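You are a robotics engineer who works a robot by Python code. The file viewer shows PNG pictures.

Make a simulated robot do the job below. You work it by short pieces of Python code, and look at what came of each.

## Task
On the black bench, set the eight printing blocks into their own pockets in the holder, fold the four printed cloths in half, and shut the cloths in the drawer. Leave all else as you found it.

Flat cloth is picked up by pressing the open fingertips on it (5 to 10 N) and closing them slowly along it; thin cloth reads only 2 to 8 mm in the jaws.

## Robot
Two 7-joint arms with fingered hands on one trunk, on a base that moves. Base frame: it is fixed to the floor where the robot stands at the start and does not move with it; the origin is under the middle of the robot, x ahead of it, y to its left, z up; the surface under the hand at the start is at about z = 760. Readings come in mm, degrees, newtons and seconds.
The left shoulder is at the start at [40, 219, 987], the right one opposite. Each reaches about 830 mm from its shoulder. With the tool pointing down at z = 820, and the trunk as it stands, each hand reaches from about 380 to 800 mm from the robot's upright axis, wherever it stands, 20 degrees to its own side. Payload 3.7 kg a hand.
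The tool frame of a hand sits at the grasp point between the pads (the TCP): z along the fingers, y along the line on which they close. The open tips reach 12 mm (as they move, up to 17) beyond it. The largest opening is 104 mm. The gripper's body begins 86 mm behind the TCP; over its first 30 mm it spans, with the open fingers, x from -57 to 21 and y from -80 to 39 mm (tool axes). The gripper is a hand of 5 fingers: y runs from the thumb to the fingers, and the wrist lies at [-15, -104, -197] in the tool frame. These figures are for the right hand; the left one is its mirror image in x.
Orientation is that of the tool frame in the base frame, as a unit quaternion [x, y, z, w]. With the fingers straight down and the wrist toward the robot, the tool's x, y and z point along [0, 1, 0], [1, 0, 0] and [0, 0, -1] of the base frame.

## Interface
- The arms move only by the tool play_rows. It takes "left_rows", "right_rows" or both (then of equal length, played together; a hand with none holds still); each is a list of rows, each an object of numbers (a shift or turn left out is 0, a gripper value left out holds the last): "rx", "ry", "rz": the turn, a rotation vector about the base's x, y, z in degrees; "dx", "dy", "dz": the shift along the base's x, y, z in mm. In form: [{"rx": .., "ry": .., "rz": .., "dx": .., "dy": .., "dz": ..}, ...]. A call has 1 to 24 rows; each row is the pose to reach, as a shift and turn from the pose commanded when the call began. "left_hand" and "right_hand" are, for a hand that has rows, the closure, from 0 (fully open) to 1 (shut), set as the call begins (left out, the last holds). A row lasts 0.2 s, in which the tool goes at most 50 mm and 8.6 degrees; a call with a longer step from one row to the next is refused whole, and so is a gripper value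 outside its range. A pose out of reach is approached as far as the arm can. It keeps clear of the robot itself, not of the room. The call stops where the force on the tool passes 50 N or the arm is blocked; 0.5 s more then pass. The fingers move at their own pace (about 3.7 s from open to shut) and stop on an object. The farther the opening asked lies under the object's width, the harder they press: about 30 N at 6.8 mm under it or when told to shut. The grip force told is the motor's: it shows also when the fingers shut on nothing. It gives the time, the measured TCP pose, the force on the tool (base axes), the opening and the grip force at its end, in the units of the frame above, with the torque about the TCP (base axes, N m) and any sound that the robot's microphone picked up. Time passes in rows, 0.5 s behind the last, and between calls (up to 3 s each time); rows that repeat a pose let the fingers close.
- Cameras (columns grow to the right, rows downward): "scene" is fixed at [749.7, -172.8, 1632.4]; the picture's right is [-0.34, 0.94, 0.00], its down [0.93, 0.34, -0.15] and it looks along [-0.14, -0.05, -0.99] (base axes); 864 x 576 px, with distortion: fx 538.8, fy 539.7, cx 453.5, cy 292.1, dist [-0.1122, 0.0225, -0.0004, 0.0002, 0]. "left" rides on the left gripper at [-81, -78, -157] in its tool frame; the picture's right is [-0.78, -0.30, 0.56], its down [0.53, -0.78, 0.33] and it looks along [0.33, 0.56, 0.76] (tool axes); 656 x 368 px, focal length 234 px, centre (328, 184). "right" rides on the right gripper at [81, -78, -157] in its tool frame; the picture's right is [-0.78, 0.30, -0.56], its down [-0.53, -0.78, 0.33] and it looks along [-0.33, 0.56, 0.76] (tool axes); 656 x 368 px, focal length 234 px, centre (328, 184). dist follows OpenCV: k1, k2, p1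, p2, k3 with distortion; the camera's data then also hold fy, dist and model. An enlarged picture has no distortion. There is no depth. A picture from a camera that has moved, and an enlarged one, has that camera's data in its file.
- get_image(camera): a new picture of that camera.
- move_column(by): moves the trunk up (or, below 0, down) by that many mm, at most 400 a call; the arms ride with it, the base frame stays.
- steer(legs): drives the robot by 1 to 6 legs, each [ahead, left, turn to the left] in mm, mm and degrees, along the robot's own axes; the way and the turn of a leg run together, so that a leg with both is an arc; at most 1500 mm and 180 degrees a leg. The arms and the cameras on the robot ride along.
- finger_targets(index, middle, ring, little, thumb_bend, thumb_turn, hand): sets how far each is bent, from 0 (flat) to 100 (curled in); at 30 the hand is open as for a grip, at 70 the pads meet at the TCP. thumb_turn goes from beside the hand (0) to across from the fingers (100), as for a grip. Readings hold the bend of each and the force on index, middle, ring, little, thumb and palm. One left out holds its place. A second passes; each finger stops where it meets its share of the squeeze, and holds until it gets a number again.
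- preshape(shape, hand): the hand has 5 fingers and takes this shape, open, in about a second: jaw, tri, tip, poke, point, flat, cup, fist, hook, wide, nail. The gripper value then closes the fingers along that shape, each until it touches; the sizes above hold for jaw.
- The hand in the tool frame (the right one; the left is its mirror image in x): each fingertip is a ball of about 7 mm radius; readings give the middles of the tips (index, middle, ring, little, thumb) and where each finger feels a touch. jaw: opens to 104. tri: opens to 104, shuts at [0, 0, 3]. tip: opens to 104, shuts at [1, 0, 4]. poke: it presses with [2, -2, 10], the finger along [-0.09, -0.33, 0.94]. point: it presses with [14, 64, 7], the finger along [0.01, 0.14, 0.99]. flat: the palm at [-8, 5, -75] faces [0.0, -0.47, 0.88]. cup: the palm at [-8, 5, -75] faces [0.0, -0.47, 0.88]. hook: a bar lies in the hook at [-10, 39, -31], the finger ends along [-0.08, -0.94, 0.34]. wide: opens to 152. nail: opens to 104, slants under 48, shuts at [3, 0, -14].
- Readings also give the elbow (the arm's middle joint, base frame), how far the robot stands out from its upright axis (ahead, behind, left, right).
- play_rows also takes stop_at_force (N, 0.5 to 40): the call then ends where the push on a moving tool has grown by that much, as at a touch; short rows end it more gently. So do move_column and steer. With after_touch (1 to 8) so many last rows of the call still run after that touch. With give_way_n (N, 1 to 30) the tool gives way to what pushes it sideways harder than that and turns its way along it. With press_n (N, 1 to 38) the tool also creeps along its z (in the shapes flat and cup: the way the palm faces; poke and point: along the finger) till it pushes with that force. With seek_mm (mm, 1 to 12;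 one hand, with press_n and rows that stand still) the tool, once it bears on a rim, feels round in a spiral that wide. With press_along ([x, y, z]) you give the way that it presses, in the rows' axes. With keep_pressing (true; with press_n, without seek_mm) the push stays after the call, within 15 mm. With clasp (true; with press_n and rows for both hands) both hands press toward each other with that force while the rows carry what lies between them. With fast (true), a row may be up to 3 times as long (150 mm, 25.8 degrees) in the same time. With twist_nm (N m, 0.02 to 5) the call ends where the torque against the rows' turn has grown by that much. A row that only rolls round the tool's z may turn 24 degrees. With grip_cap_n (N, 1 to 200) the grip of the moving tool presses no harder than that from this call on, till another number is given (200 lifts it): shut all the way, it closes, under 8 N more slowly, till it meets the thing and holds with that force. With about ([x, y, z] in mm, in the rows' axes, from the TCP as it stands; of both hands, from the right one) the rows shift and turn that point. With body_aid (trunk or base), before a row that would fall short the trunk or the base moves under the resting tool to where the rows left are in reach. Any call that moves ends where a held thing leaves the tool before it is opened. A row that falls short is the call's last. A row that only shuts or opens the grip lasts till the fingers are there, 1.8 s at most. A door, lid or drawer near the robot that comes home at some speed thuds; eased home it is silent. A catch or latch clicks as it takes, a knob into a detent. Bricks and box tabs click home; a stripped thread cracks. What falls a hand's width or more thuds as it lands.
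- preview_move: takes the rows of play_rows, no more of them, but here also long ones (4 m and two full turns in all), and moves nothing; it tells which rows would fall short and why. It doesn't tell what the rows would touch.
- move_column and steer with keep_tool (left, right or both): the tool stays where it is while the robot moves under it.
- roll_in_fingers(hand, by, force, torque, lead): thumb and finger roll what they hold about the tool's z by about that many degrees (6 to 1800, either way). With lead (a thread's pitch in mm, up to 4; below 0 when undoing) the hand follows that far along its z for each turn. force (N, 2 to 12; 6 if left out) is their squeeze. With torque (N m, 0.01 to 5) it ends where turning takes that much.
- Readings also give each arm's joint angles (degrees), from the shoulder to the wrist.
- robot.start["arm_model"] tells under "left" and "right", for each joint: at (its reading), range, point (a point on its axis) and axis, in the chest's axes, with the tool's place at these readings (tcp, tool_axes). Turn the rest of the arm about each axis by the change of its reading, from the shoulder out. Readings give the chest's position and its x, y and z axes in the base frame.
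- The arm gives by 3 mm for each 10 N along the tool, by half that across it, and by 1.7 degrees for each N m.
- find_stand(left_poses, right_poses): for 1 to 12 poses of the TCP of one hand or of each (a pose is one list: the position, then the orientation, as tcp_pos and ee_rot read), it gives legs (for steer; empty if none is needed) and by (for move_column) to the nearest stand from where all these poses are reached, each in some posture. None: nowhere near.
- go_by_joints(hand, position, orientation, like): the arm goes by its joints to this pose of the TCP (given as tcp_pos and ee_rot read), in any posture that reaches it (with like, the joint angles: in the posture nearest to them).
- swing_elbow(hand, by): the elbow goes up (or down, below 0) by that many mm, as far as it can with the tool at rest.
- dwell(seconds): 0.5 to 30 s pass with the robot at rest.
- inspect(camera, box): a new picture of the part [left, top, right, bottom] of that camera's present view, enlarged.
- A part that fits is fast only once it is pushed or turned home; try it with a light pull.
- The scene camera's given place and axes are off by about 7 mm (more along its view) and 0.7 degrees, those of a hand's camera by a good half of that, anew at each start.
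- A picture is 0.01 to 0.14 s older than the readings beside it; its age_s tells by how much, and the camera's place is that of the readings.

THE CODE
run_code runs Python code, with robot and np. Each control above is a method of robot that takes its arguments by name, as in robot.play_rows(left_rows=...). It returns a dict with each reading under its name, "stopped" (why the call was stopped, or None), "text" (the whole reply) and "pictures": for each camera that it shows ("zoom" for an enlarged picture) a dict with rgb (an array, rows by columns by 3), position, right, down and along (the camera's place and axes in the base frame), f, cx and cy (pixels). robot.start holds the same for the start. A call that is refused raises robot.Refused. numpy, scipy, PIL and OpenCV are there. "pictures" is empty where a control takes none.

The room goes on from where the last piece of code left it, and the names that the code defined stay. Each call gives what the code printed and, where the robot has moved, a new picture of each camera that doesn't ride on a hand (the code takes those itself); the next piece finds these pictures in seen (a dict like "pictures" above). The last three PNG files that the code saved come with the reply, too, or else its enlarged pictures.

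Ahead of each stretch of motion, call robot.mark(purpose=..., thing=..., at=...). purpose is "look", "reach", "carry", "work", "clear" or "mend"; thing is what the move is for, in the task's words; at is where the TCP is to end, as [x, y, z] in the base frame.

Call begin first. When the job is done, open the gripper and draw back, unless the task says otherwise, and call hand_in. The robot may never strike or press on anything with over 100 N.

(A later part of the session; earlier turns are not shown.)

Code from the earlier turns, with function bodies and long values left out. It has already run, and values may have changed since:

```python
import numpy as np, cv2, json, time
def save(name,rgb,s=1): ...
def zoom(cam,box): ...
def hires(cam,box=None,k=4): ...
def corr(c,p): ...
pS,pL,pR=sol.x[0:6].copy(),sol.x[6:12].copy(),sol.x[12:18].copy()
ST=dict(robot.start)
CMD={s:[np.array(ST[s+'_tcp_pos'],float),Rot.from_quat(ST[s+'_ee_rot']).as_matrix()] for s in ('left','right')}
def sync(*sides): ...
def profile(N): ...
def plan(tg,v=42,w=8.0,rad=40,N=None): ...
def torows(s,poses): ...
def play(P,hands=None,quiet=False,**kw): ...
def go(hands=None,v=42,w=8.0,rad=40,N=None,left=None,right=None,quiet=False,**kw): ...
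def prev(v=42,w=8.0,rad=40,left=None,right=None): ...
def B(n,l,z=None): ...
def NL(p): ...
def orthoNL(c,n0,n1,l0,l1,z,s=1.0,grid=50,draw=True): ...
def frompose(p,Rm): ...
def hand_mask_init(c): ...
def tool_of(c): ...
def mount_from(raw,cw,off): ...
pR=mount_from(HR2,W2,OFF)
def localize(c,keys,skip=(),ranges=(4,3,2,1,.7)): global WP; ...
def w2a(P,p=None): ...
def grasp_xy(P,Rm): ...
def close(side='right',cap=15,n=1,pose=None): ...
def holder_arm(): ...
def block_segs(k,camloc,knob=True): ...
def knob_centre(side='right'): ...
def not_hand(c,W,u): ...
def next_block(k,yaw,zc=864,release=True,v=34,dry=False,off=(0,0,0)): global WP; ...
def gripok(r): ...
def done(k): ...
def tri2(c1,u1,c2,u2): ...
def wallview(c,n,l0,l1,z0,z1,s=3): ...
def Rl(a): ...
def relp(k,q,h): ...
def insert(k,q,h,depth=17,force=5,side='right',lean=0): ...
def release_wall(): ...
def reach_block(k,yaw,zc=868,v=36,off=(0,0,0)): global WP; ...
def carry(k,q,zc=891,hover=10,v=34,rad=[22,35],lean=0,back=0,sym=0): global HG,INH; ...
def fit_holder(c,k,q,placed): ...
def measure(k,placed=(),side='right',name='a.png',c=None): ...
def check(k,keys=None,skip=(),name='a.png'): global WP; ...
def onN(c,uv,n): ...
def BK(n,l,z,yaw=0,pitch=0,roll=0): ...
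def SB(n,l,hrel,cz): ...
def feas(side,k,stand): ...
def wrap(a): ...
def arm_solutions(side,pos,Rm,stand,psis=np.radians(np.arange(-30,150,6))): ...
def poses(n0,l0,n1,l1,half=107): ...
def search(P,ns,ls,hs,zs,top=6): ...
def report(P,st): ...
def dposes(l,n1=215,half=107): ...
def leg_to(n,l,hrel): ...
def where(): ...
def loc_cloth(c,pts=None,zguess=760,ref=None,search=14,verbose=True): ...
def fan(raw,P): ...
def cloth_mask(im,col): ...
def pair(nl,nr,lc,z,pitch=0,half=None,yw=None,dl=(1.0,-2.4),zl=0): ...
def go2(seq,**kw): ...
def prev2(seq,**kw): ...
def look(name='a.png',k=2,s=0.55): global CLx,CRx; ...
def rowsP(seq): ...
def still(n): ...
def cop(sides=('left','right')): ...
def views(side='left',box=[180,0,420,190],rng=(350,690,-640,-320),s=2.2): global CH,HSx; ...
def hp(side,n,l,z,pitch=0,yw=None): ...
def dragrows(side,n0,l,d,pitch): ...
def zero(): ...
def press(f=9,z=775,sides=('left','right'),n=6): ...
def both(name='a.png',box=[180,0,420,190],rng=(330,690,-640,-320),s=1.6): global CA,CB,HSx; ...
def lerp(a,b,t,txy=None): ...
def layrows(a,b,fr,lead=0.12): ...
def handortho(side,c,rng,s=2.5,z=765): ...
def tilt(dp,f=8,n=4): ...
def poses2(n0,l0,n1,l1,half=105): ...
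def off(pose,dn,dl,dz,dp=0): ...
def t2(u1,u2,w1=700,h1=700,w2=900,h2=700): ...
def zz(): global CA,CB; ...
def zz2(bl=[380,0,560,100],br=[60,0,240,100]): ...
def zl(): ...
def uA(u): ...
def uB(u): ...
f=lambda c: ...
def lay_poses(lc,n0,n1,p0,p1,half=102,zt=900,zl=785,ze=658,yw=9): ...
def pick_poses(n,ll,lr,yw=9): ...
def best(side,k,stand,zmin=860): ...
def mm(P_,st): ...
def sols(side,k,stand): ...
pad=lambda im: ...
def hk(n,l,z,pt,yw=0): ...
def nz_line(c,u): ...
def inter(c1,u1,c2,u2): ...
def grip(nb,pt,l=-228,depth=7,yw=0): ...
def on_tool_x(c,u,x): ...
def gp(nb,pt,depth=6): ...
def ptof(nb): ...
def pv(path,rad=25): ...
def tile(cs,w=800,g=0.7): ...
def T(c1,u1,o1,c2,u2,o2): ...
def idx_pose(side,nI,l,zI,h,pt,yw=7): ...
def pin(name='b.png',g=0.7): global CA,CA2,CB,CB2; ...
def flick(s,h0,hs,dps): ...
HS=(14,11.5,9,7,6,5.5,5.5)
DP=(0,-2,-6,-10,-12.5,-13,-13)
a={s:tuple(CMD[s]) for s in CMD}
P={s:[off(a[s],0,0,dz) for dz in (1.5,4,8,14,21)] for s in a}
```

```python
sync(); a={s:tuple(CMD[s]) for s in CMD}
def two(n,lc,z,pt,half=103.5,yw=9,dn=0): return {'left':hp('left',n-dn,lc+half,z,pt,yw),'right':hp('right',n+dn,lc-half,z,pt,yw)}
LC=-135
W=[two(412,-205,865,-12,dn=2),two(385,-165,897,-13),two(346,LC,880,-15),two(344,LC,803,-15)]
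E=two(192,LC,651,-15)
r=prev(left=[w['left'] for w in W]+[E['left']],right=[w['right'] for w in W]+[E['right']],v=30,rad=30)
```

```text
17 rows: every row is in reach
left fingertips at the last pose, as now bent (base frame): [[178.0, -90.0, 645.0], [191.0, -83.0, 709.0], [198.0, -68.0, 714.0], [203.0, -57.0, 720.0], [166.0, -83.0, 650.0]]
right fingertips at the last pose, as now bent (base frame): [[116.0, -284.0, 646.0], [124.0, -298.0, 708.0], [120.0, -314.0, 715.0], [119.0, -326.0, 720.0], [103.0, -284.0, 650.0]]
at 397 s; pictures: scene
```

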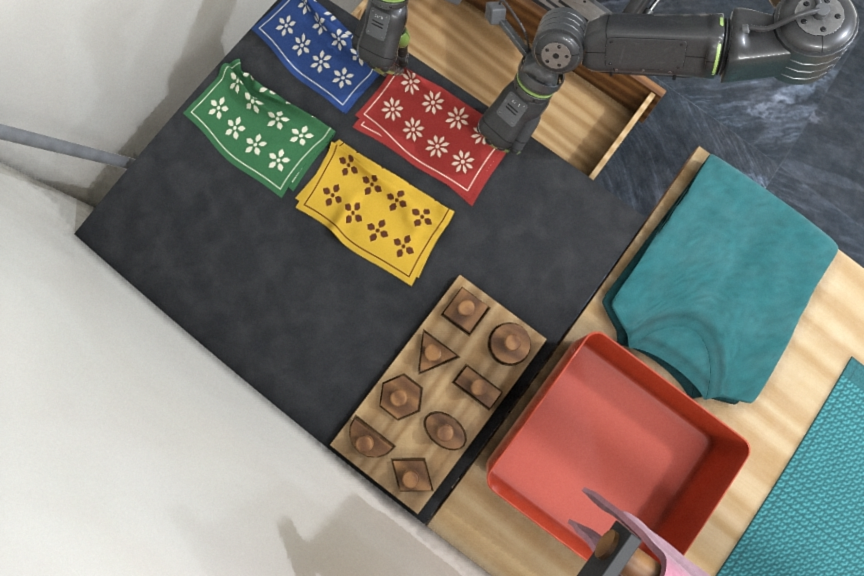

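```python
import inspect as _i
print(HS,DP)
where()
```

```text
(14, 11.5, 9, 7, 6, 5.5, 5.5) (0, -2, -6, -10, -12.5, -13, -13)
base [-104. -254.] -2.9 chest z 1098.9 out [580.0, 380.0, 500.0, 380.0]
left nlz [ 406.1 -112.2  796.3] ypr [ -7.2 -11.7  -1.2] F [ 0.1 -0.4  0. ] w 0.0 gf 12.5 ff [0.0, 0.1, 0.0, 0.0, 0.1, 0.0] q [89, 45, -106, 105, -118, 61, -114] el [ 201.  157. 1091.]
right nlz [ 411.  -323.7  796.7] ypr [  7.4 -11.9   1.5] F [-0.1  0.9  0.3] w 0.0 gf 11.9 ff [0.0, 0.0, 0.0, 0.0, 0.0, 0.1] q [56, 19, -59, 93, 39, -89, 47] el [ 180. -579.  937.]
at 397 s; pictures: none, as the robot has not moved
```

```python
c=robot.get_image(camera='scene')
save('a.png',c['pictures']['scene']['rgb'],1.5)
look('c.png')
pin()
LC=-135
W=[two(412,-205,865,-12,dn=2),two(385,-165,897,-13),two(346,LC,880,-15),two(344,LC,803,-15)]
prev(left=[w['left'] for w in W],right=[w['right'] for w in W],v=30,rad=30)
```

```text
10 rows: every row is in reach
left fingertips at the last pose, as now bent (base frame): [[323.0, -136.0, 797.0], [336.0, -128.0, 861.0], [343.0, -113.0, 866.0], [348.0, -102.0, 872.0], [311.0, -129.0, 802.0]]
right fingertips at the last pose, as now bent (base frame): [[261.0, -329.0, 798.0], [269.0, -343.0, 860.0], [266.0, -359.0, 867.0], [264.0, -372.0, 872.0], [248.0, -329.0, 802.0]]
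at 397 s; pictures: scene, a.png, c.png, b.png
```

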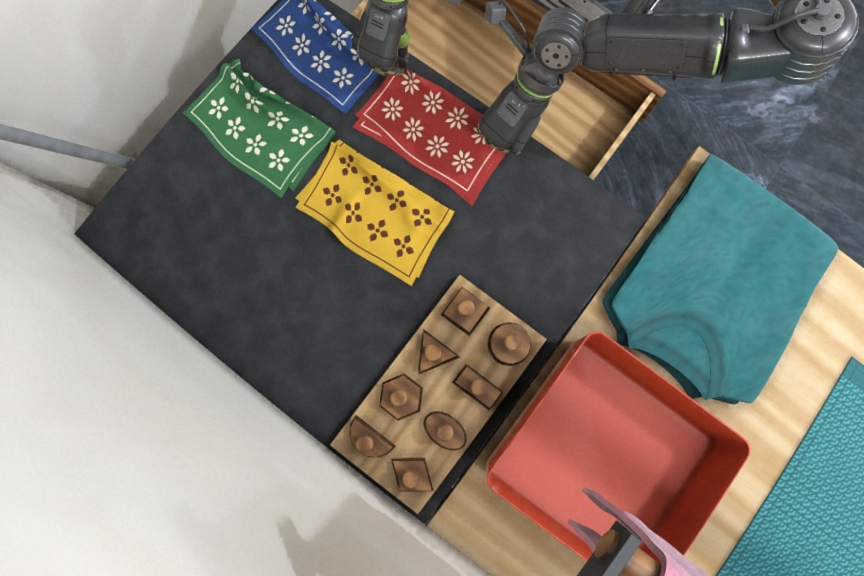

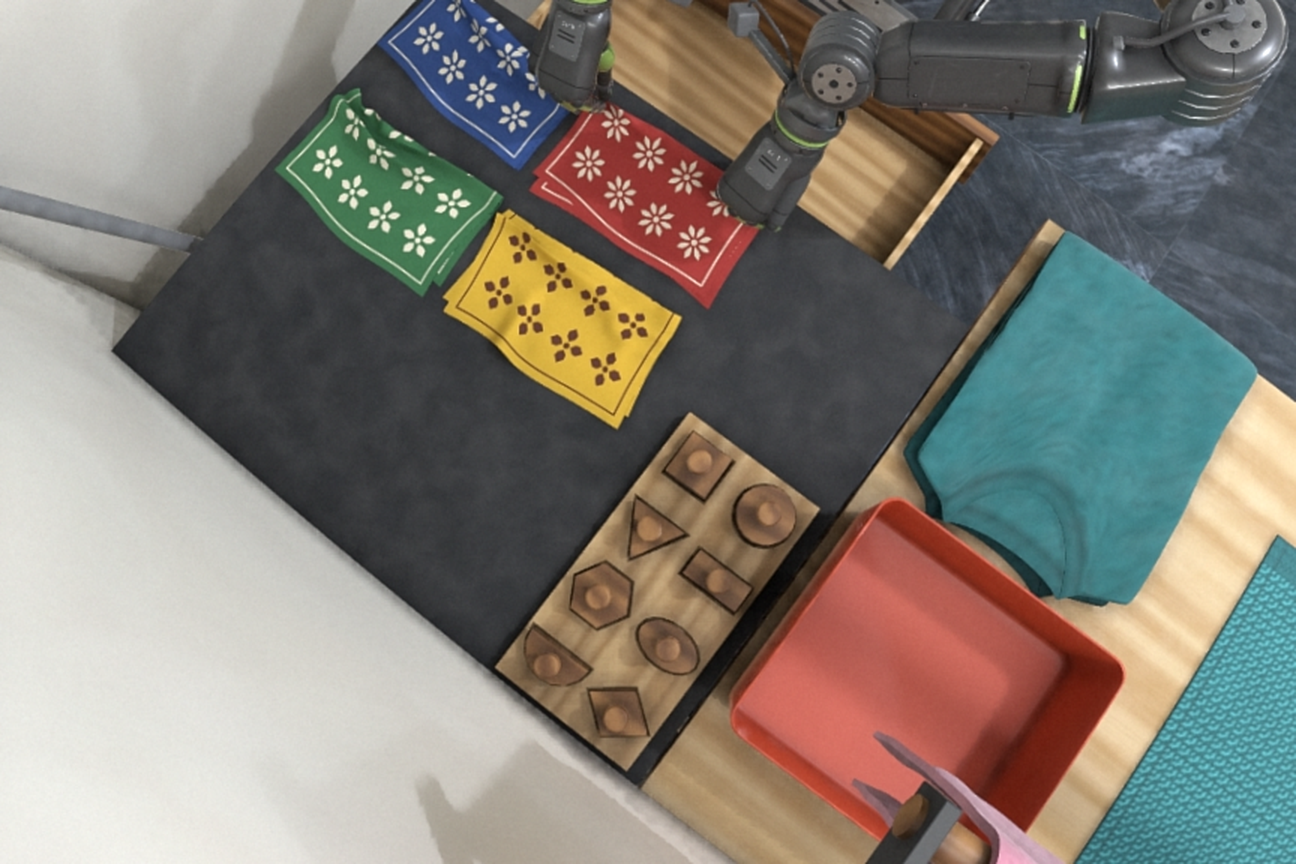

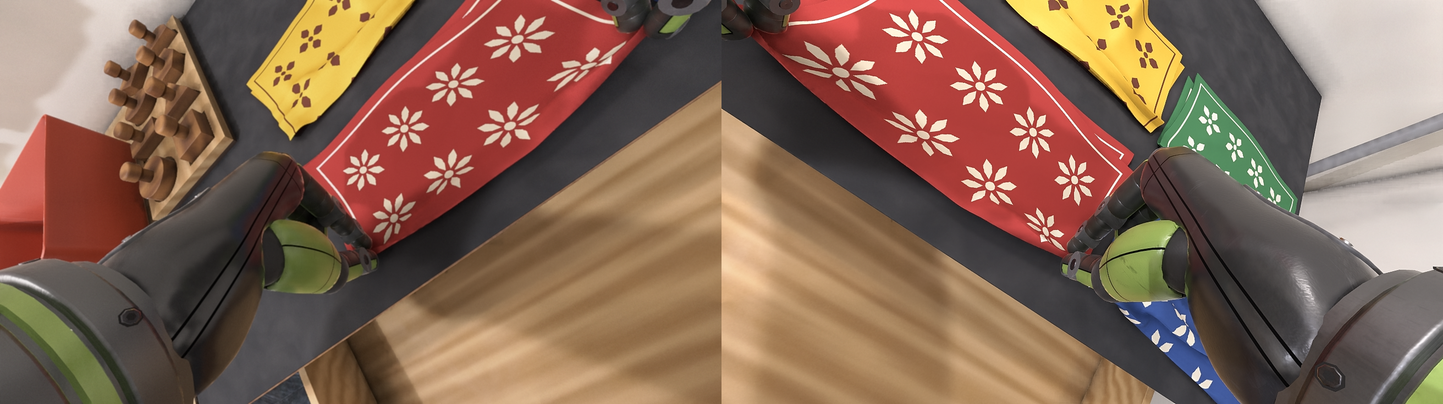

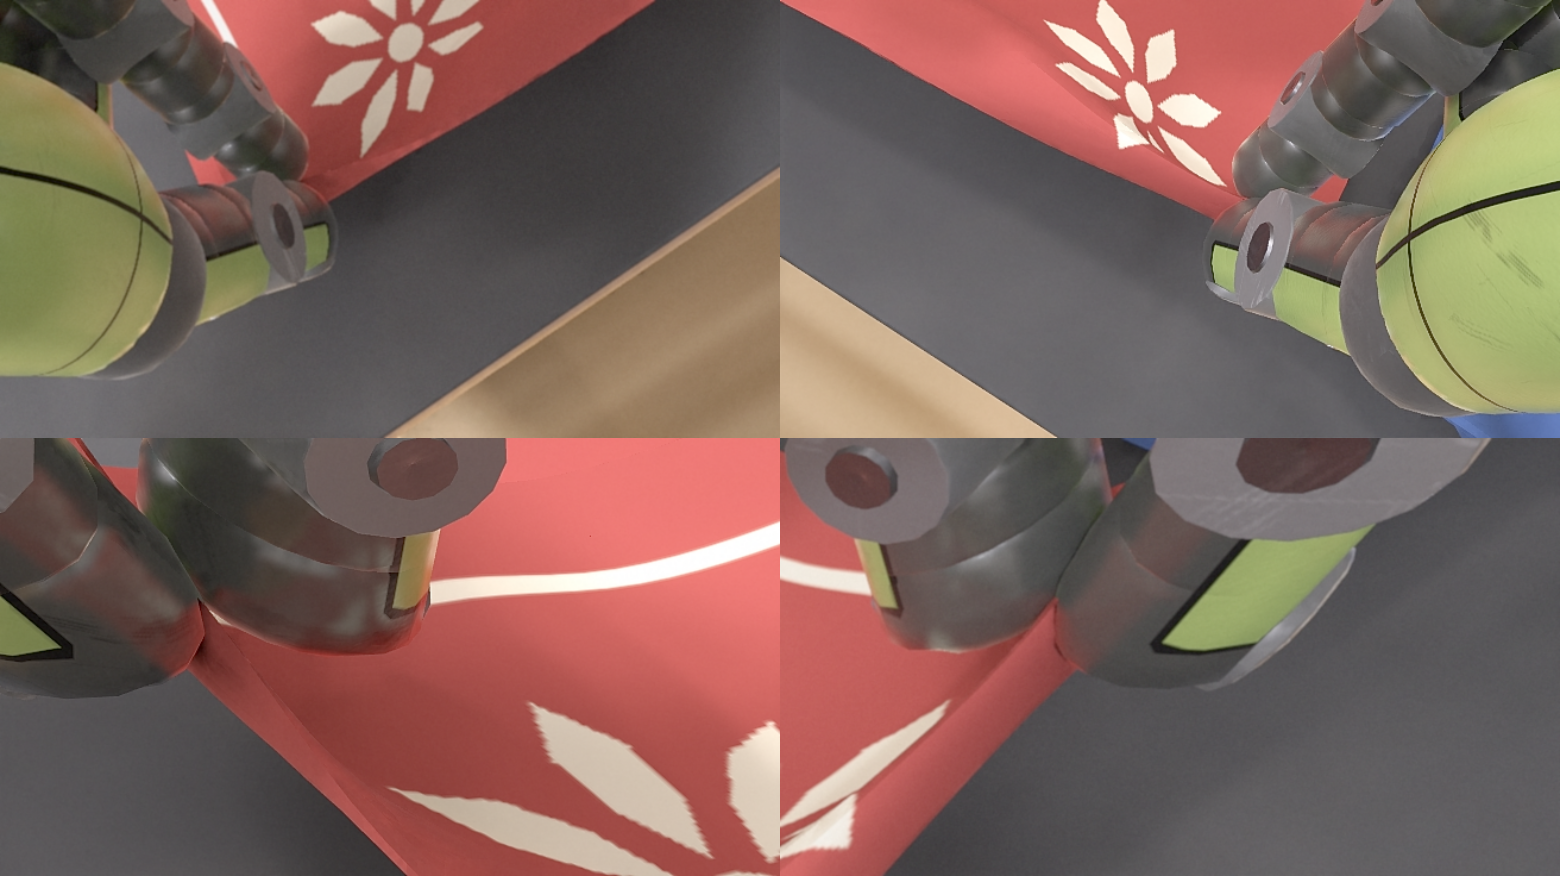

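```python
robot.mark(purpose='carry',thing='red printed cloth',at=B(192,LC-103.5,651).round().tolist())
r=go(left=[w['left'] for w in W],right=[w['right'] for w in W],v=30,rad=30,quiet=True)
where(); look('c.png'); pin()
```

```text
base [-104. -254.] -2.9 chest z 1100.4 out [510.0, 380.0, 570.0, 330.0]
left nlz [344.3 -32.  803.7] ypr [ -9.2 -14.9  -2.4] F [ 0.4 -0.8  0.1] w 0.0 gf 11.8 ff [0.0, 0.0, 0.0, 0.1, 0.0, 0.0] q [90, 64, -105, 116, -115, 61, -124] el [ 126.  226. 1095.]
right nlz [ 344.1 -238.2  803. ] ypr [  9.2 -14.8   2.4] F [-0.1  0.9  0.4] w 0.0 gf 12.6 ff [0.0, 0.0, 0.0, 0.0, 0.0, 0.1] q [63, 12, -73, 98, 45, -92, 65] el [ 205. -544.  963.]
at 400 s; pictures: scene, c.png, b.png
```

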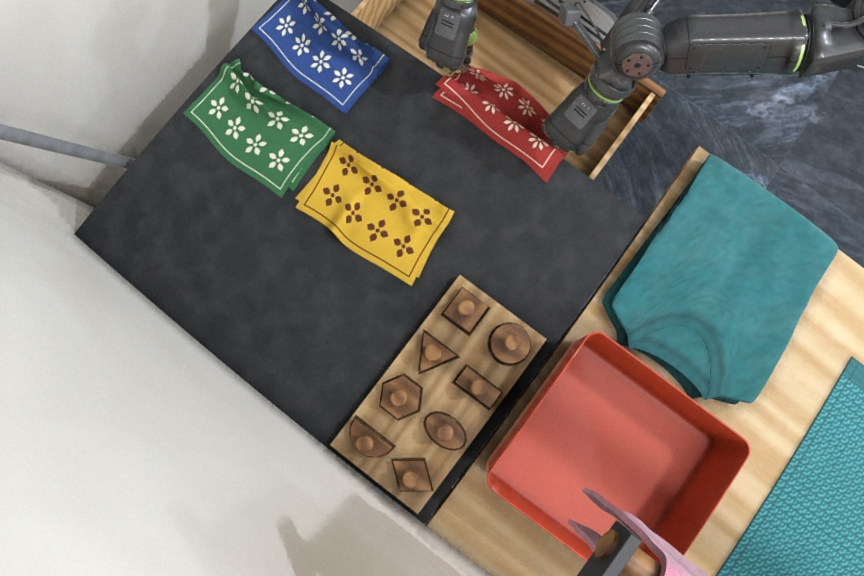

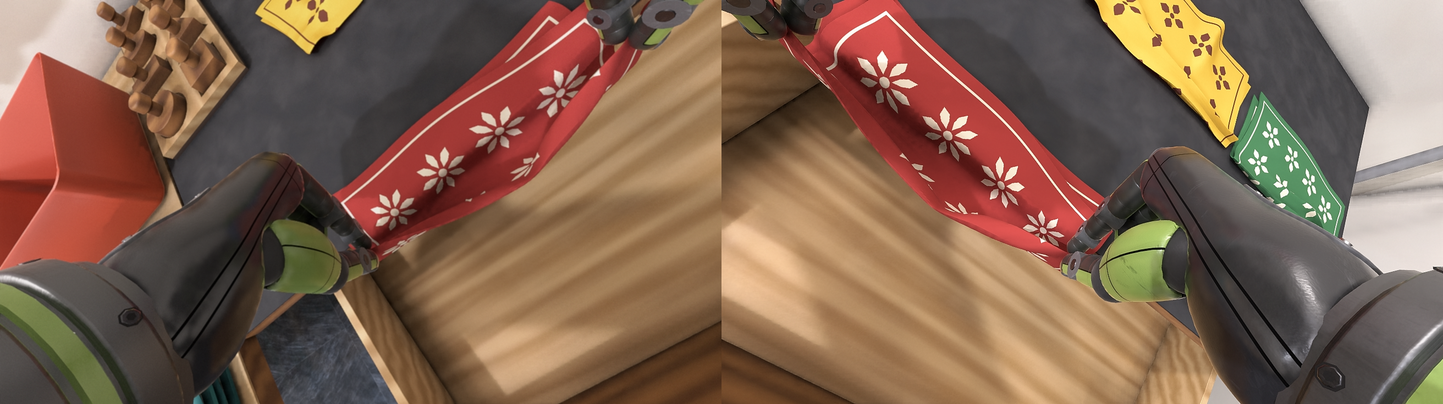

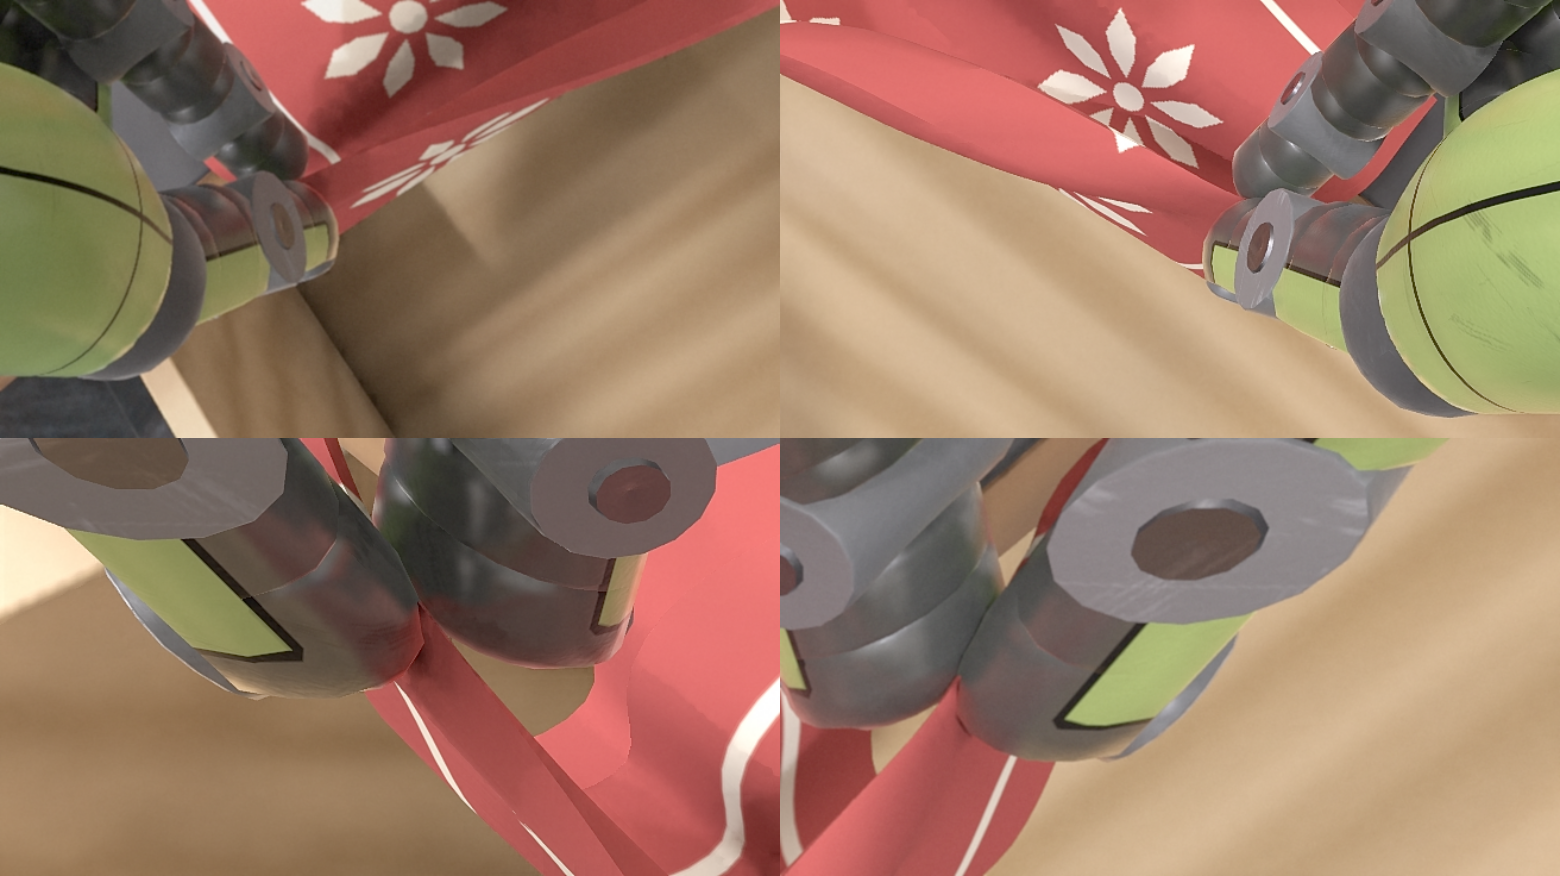

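```python
HSx=corr(hires('scene',[380,0,680,220],4),pS)
o=orthoNL(HSx,120,520,-360,100,765,2.0,20)
save('a.png',(o/255.)**0.8*255)
look('c.png',k=2,s=1.0)
save('c.png',CLx['rgb']); save('d.png',CRx['rgb'])
```

```text
at 400 s; pictures: a.png, c.png, d.png
```

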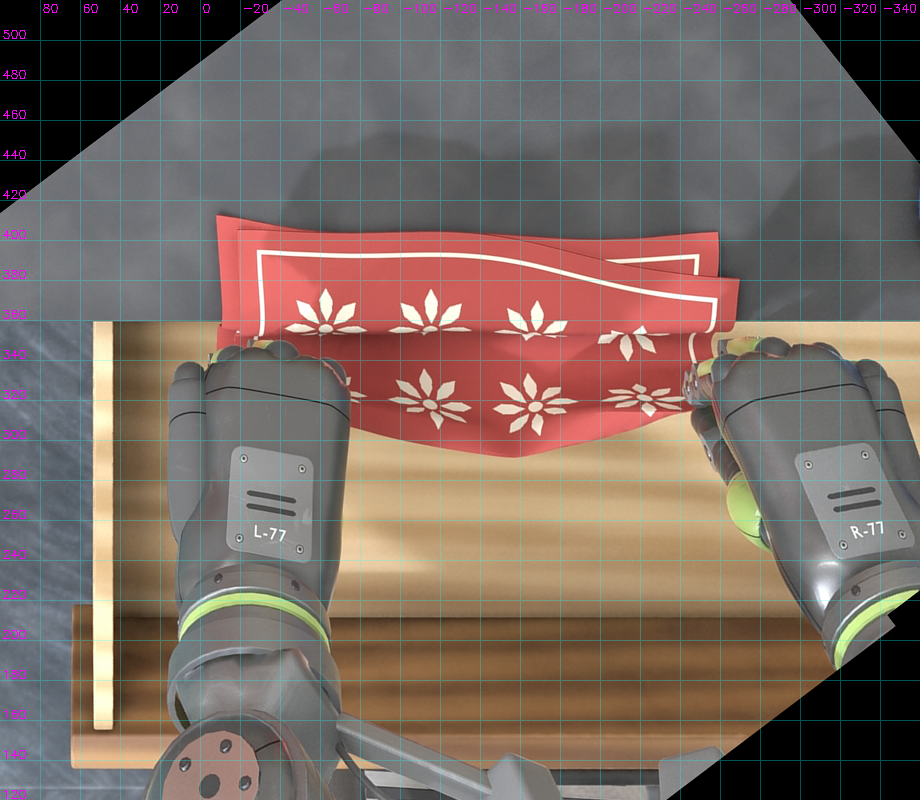

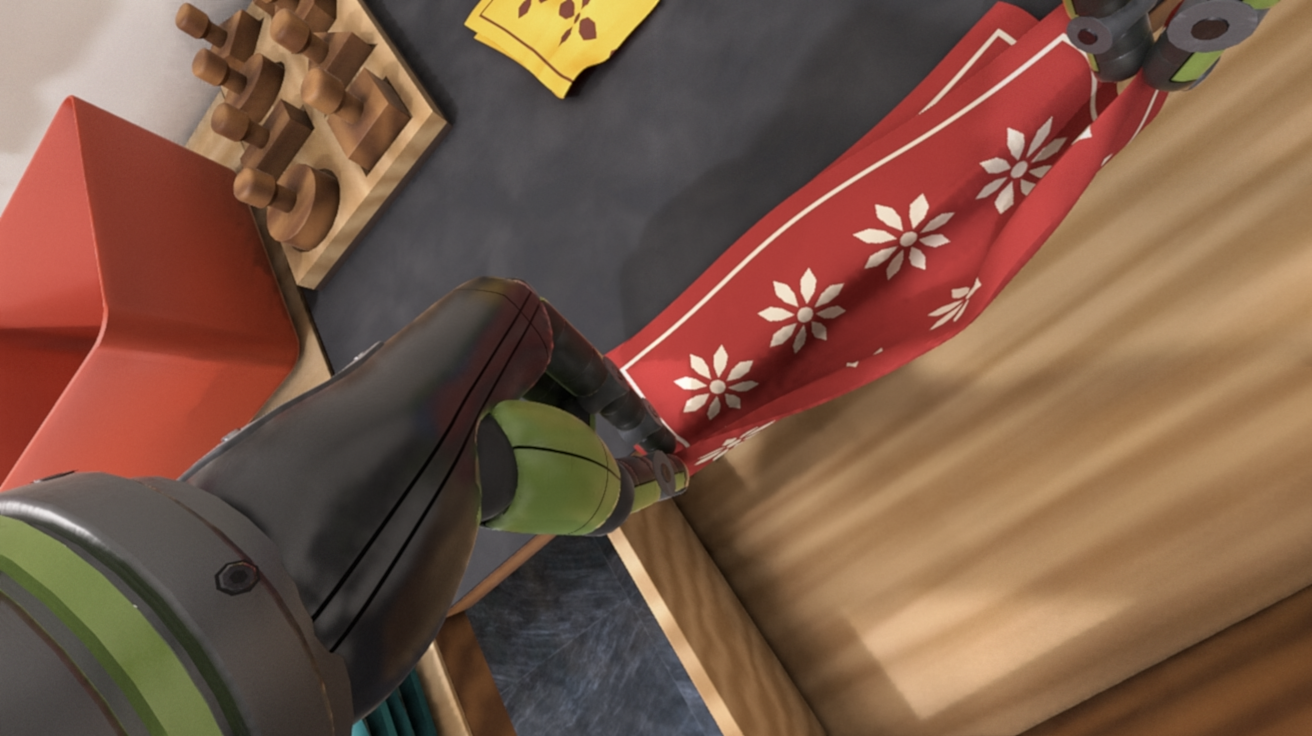

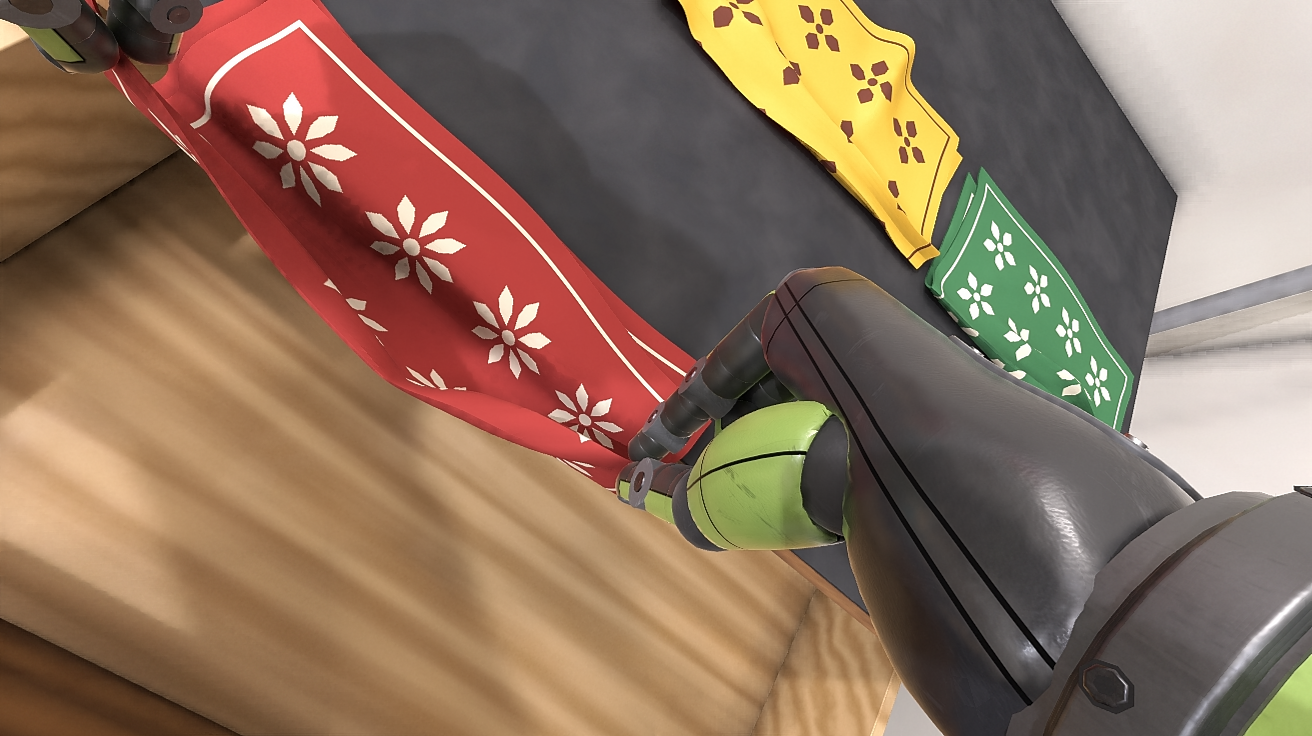

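```python
P1=two(296,LC,888,-15)
r=prev(left=[P1['left']],right=[P1['right']],v=24)
if 'every row is in reach' in r['text']:
    go(left=[P1['left']],right=[P1['right']],v=24,quiet=True)
    where(); look('c.png'); 
    HSx=corr(hires('scene',[380,0,680,220],4),pS); save('a.png',(orthoNL(HSx,120,520,-360,100,765,2.0,20)/255.)**0.8*255)
```

```text
6 rows: every row is in reach
left fingertips at the last pose, as now bent (base frame): [[277.0, -121.0, 882.0], [290.0, -114.0, 946.0], [297.0, -99.0, 951.0], [302.0, -88.0, 957.0], [265.0, -114.0, 887.0]]
right fingertips at the last pose, as now bent (base frame): [[215.0, -314.0, 883.0], [223.0, -329.0, 945.0], [220.0, -345.0, 952.0], [218.0, -357.0, 957.0], [202.0, -315.0, 887.0]]
base [-104. -254.] -2.9 chest z 1098.8 out [460.0, 380.0, 580.0, 340.0]
left nlz [297.1 -31.4 889.1] ypr [ -9.1 -14.7  -2.4] F [ 0.2 -0.4  0. ] w 0.0 gf 11.5 ff [0.0, 0.0, 0.0, 0.0, 0.1, 0.0] q [101, 71, -101, 129, -104, 72, -124] el [  90.  245. 1120.]
right nlz [ 296.7 -239.   888.1] ypr [  9.1 -14.8   2.3] F [-0.1  0.9  0.3] w 0.0 gf 12.4 ff [0.0, 0.1, 0.0, 0.0, 0.1, 0.0] q [74, 13, -72, 110, 57, -102, 75] el [ 225. -550. 1017.]
at 404 s; pictures: scene, c.png, a.png
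```

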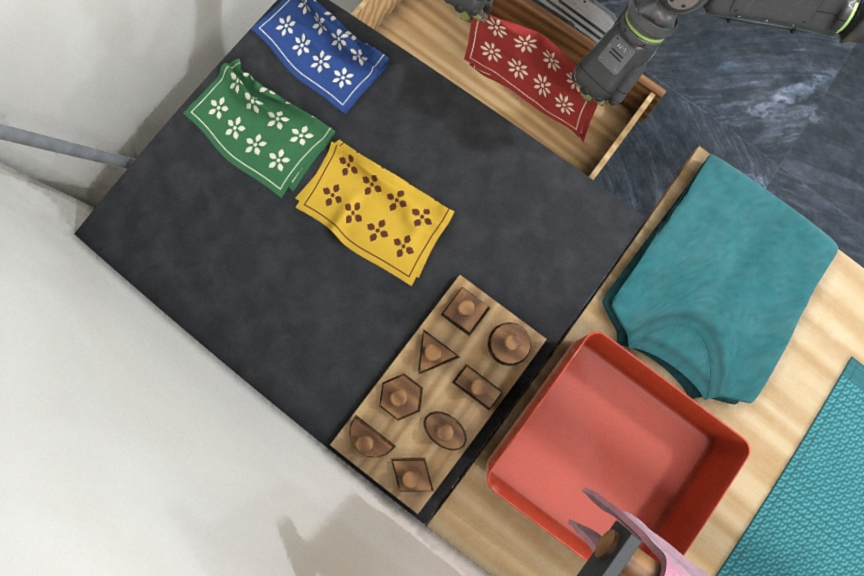

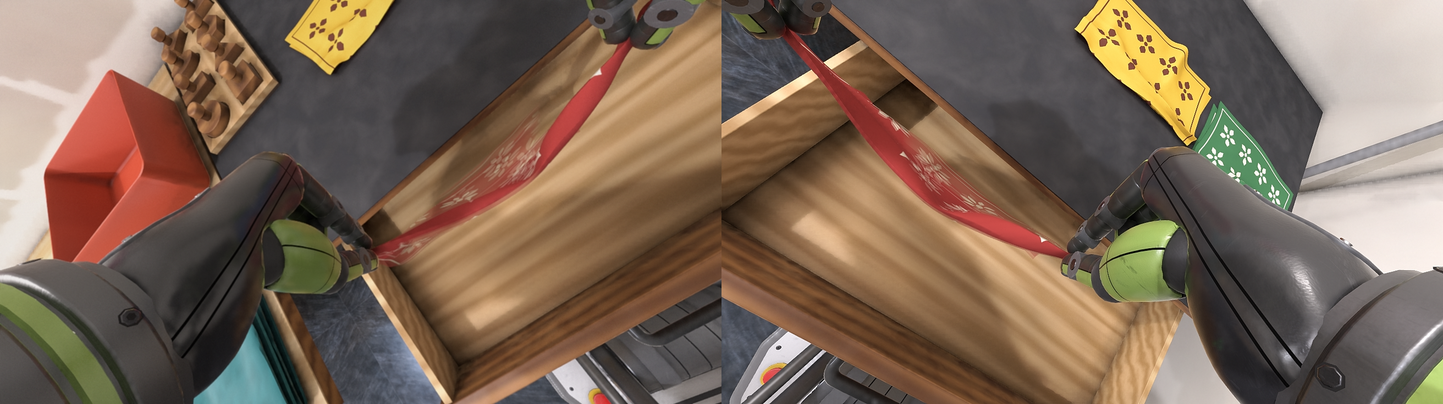

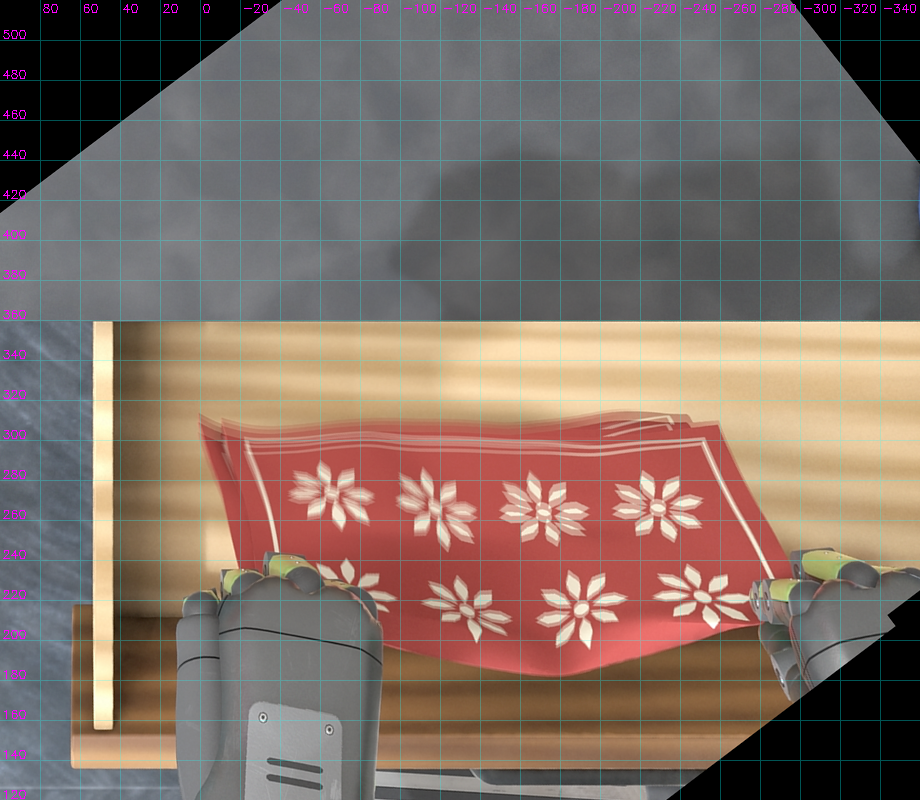

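```python
look('c.png')
HSx=corr(hires('scene',[380,0,680,220],4),pS); save('a.png',(orthoNL(HSx,120,520,-360,100,765,2.0,20)/255.)**0.8*255)
S=two(334,LC,803,-15); E=two(192,LC,652,-15)
P=plan({s:[S[s]] for s in S},26,8,30)
fr=profile(12)
for s in P: P[s]=list(P[s])+layrows(S[s],E[s],fr)
print(len(P['left']))
for p in P['left']: print(np.r_[NL(p[0]),p[0][2]].round())
print(robot.preview_move(**{s+'_rows':torows(s,P[s]) for s in P})['text'])
```

```text
17
[301. -31. 877.]
[311. -31. 855.]
[320. -31. 834.]
[330. -31. 812.]
[334. -31. 803.]
[327. -31. 802.]
[315. -31. 799.]
[302. -32. 783.]
[288. -32. 767.]
[275. -32. 751.]
[261. -31. 735.]
[248. -31. 719.]
[234. -32. 702.]
[221. -32. 686.]
[207. -32. 670.]
[197. -32. 658.]
[192. -32. 652.]
every row is in reach
left fingertips at the last pose, as now bent (base frame): [[178.0, -90.0, 646.0], [191.0, -83.0, 710.0], [198.0, -68.0, 715.0], [203.0, -57.0, 721.0], [166.0, -83.0, 651.0]]
right fingertips at the last pose, as now bent (base frame): [[116.0, -283.0, 647.0], [124.0, -298.0, 709.0], [120.0, -314.0, 716.0], [119.0, -326.0, 721.0], [103.0, -284.0, 651.0]]
at 406 s; pictures: scene, c.png, a.png
```

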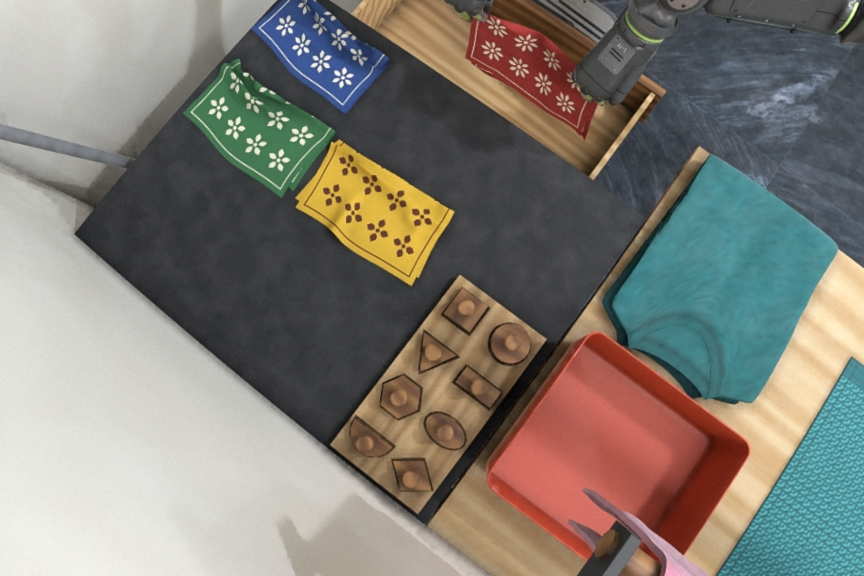

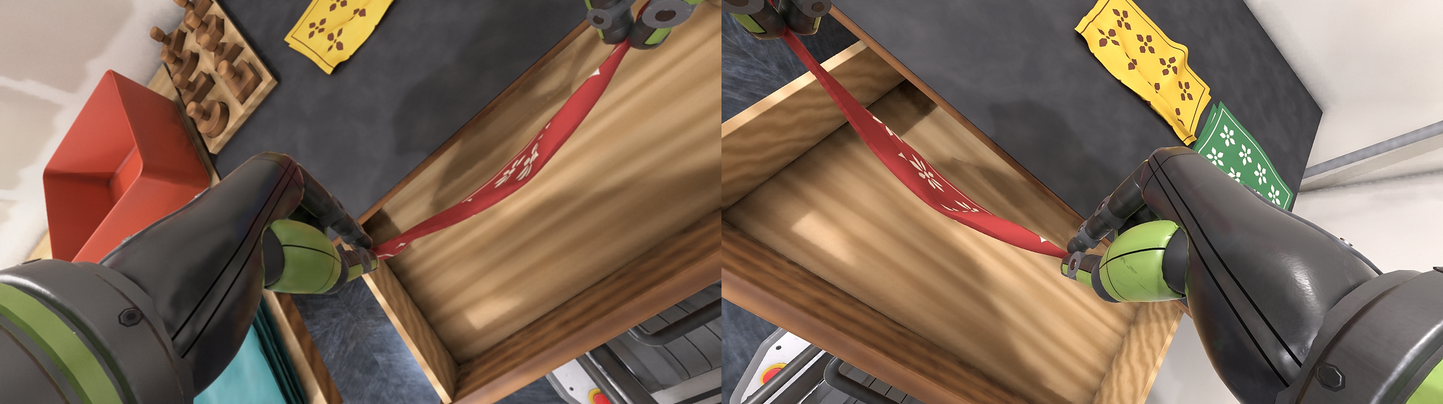

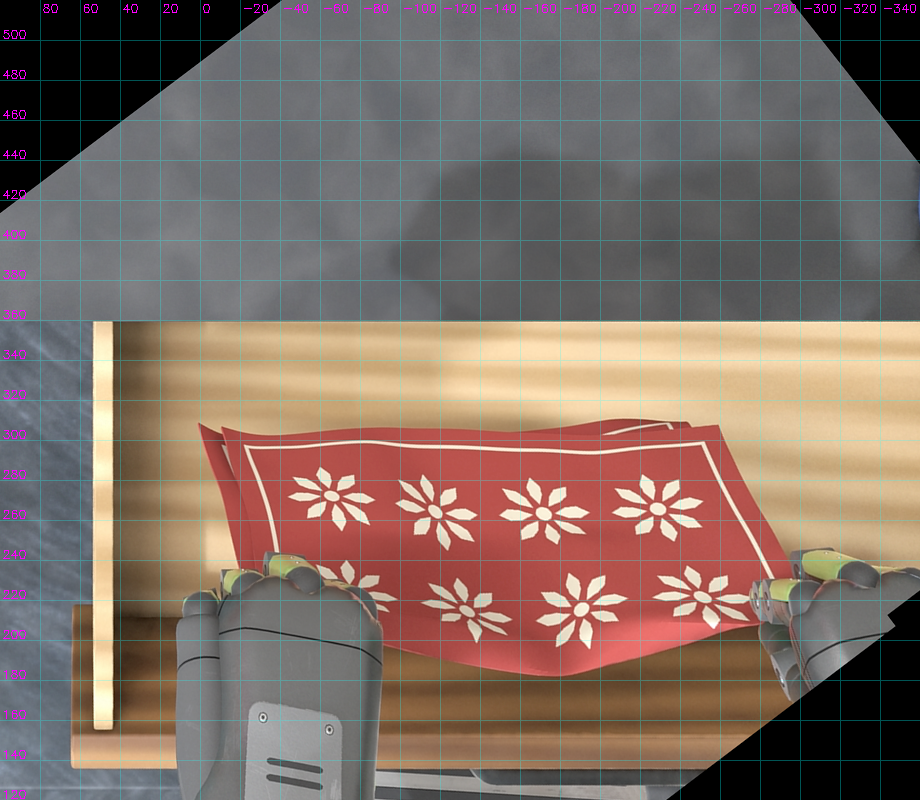

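```python
S=two(345,LC,801,-15); E=two(192,LC,655,-15)
P=plan({s:[S[s]] for s in S},24,8,30)
fr=profile(12)
for s in P: P[s]=list(P[s])+layrows(S[s],E[s],fr,0.05)
t=robot.preview_move(**{s+'_rows':torows(s,P[s]) for s in P})['text']; print(t[:60])
if 'every row is in reach' in t:
    play(P,quiet=True); where(); look('c.png')
    HSx=corr(hires('scene',[380,0,680,220],4),pS); save('a.png',(orthoNL(HSx,120,520,-360,100,640,2.0,20)/255.)**0.8*255)
```

```text
every row is in reach
left fingertips at the last pose, as n
base [-104. -254.] -2.9 chest z 1100.1 out [360.0, 380.0, 580.0, 350.0]
left nlz [191.9 -32.1 655.8] ypr [ -9.3 -14.9  -2.3] F [ 0.5 -0.2  0.3] w 0.0 gf 11.9 ff [0.1, 0.0, 0.0, 0.0, 0.1, 0.0] q [64, 67, -118, 129, -161, 54, -94] el [  88.  238. 1032.]
right nlz [ 191.1 -238.7  655.3] ypr [  9.3 -14.8   2.5] F [-0.1  1.   0.4] w 0.0 gf 12.4 ff [0.0, 0.0, 0.0, 0.0, 0.0, 0.0] q [47, 17, -95, 112, 23, -85, 86] el [ 147. -565.  889.]
at 410 s; pictures: scene, c.png, a.png
```

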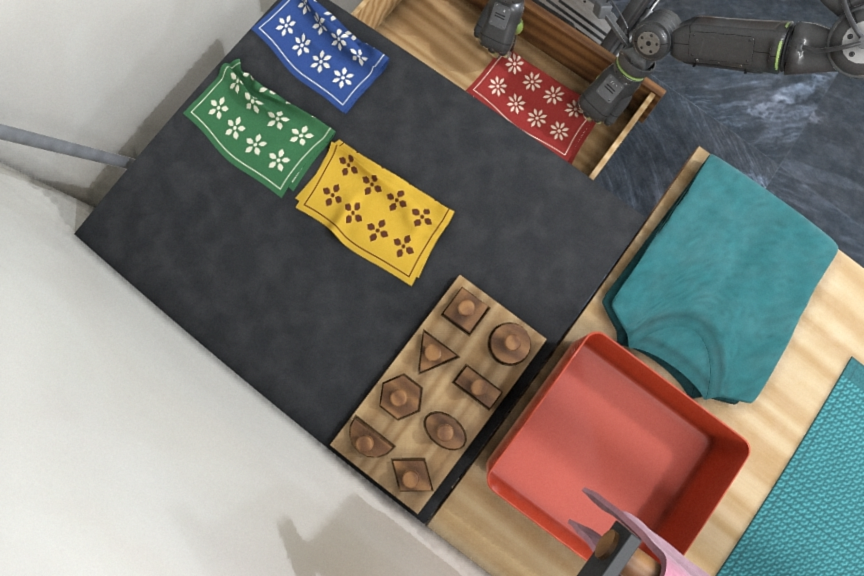

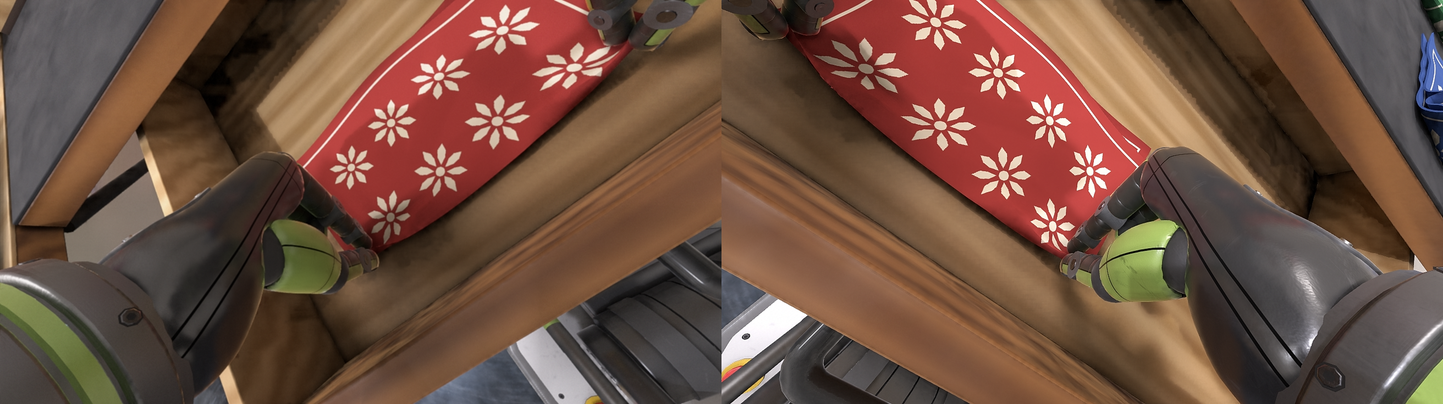

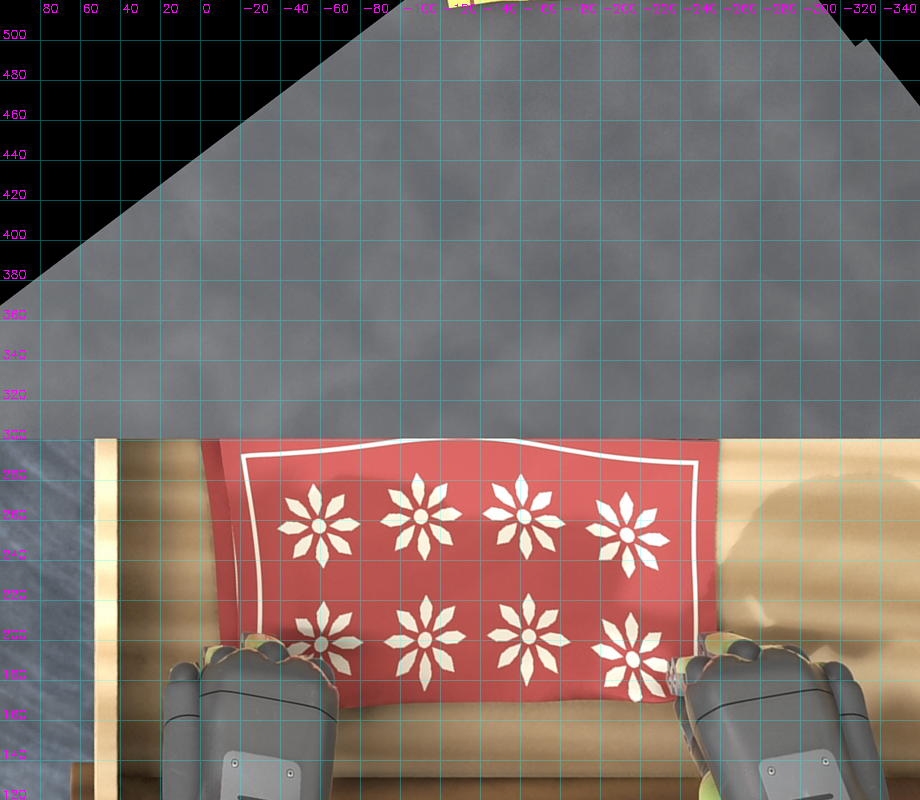

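```python
HSb=corr(hires('scene',[170,0,400,210],5),pS)
save('a.png',(orthoNL(HSb,350,730,-640,-320,768,2.6,20)/255.)**0.75*255)
CB=corr(zoom('right',[596,0,656,130]),pR); save('b.png',(CB['rgb']/255.)**0.7*255)
```

```text
at 410 s; pictures: a.png, b.png
```

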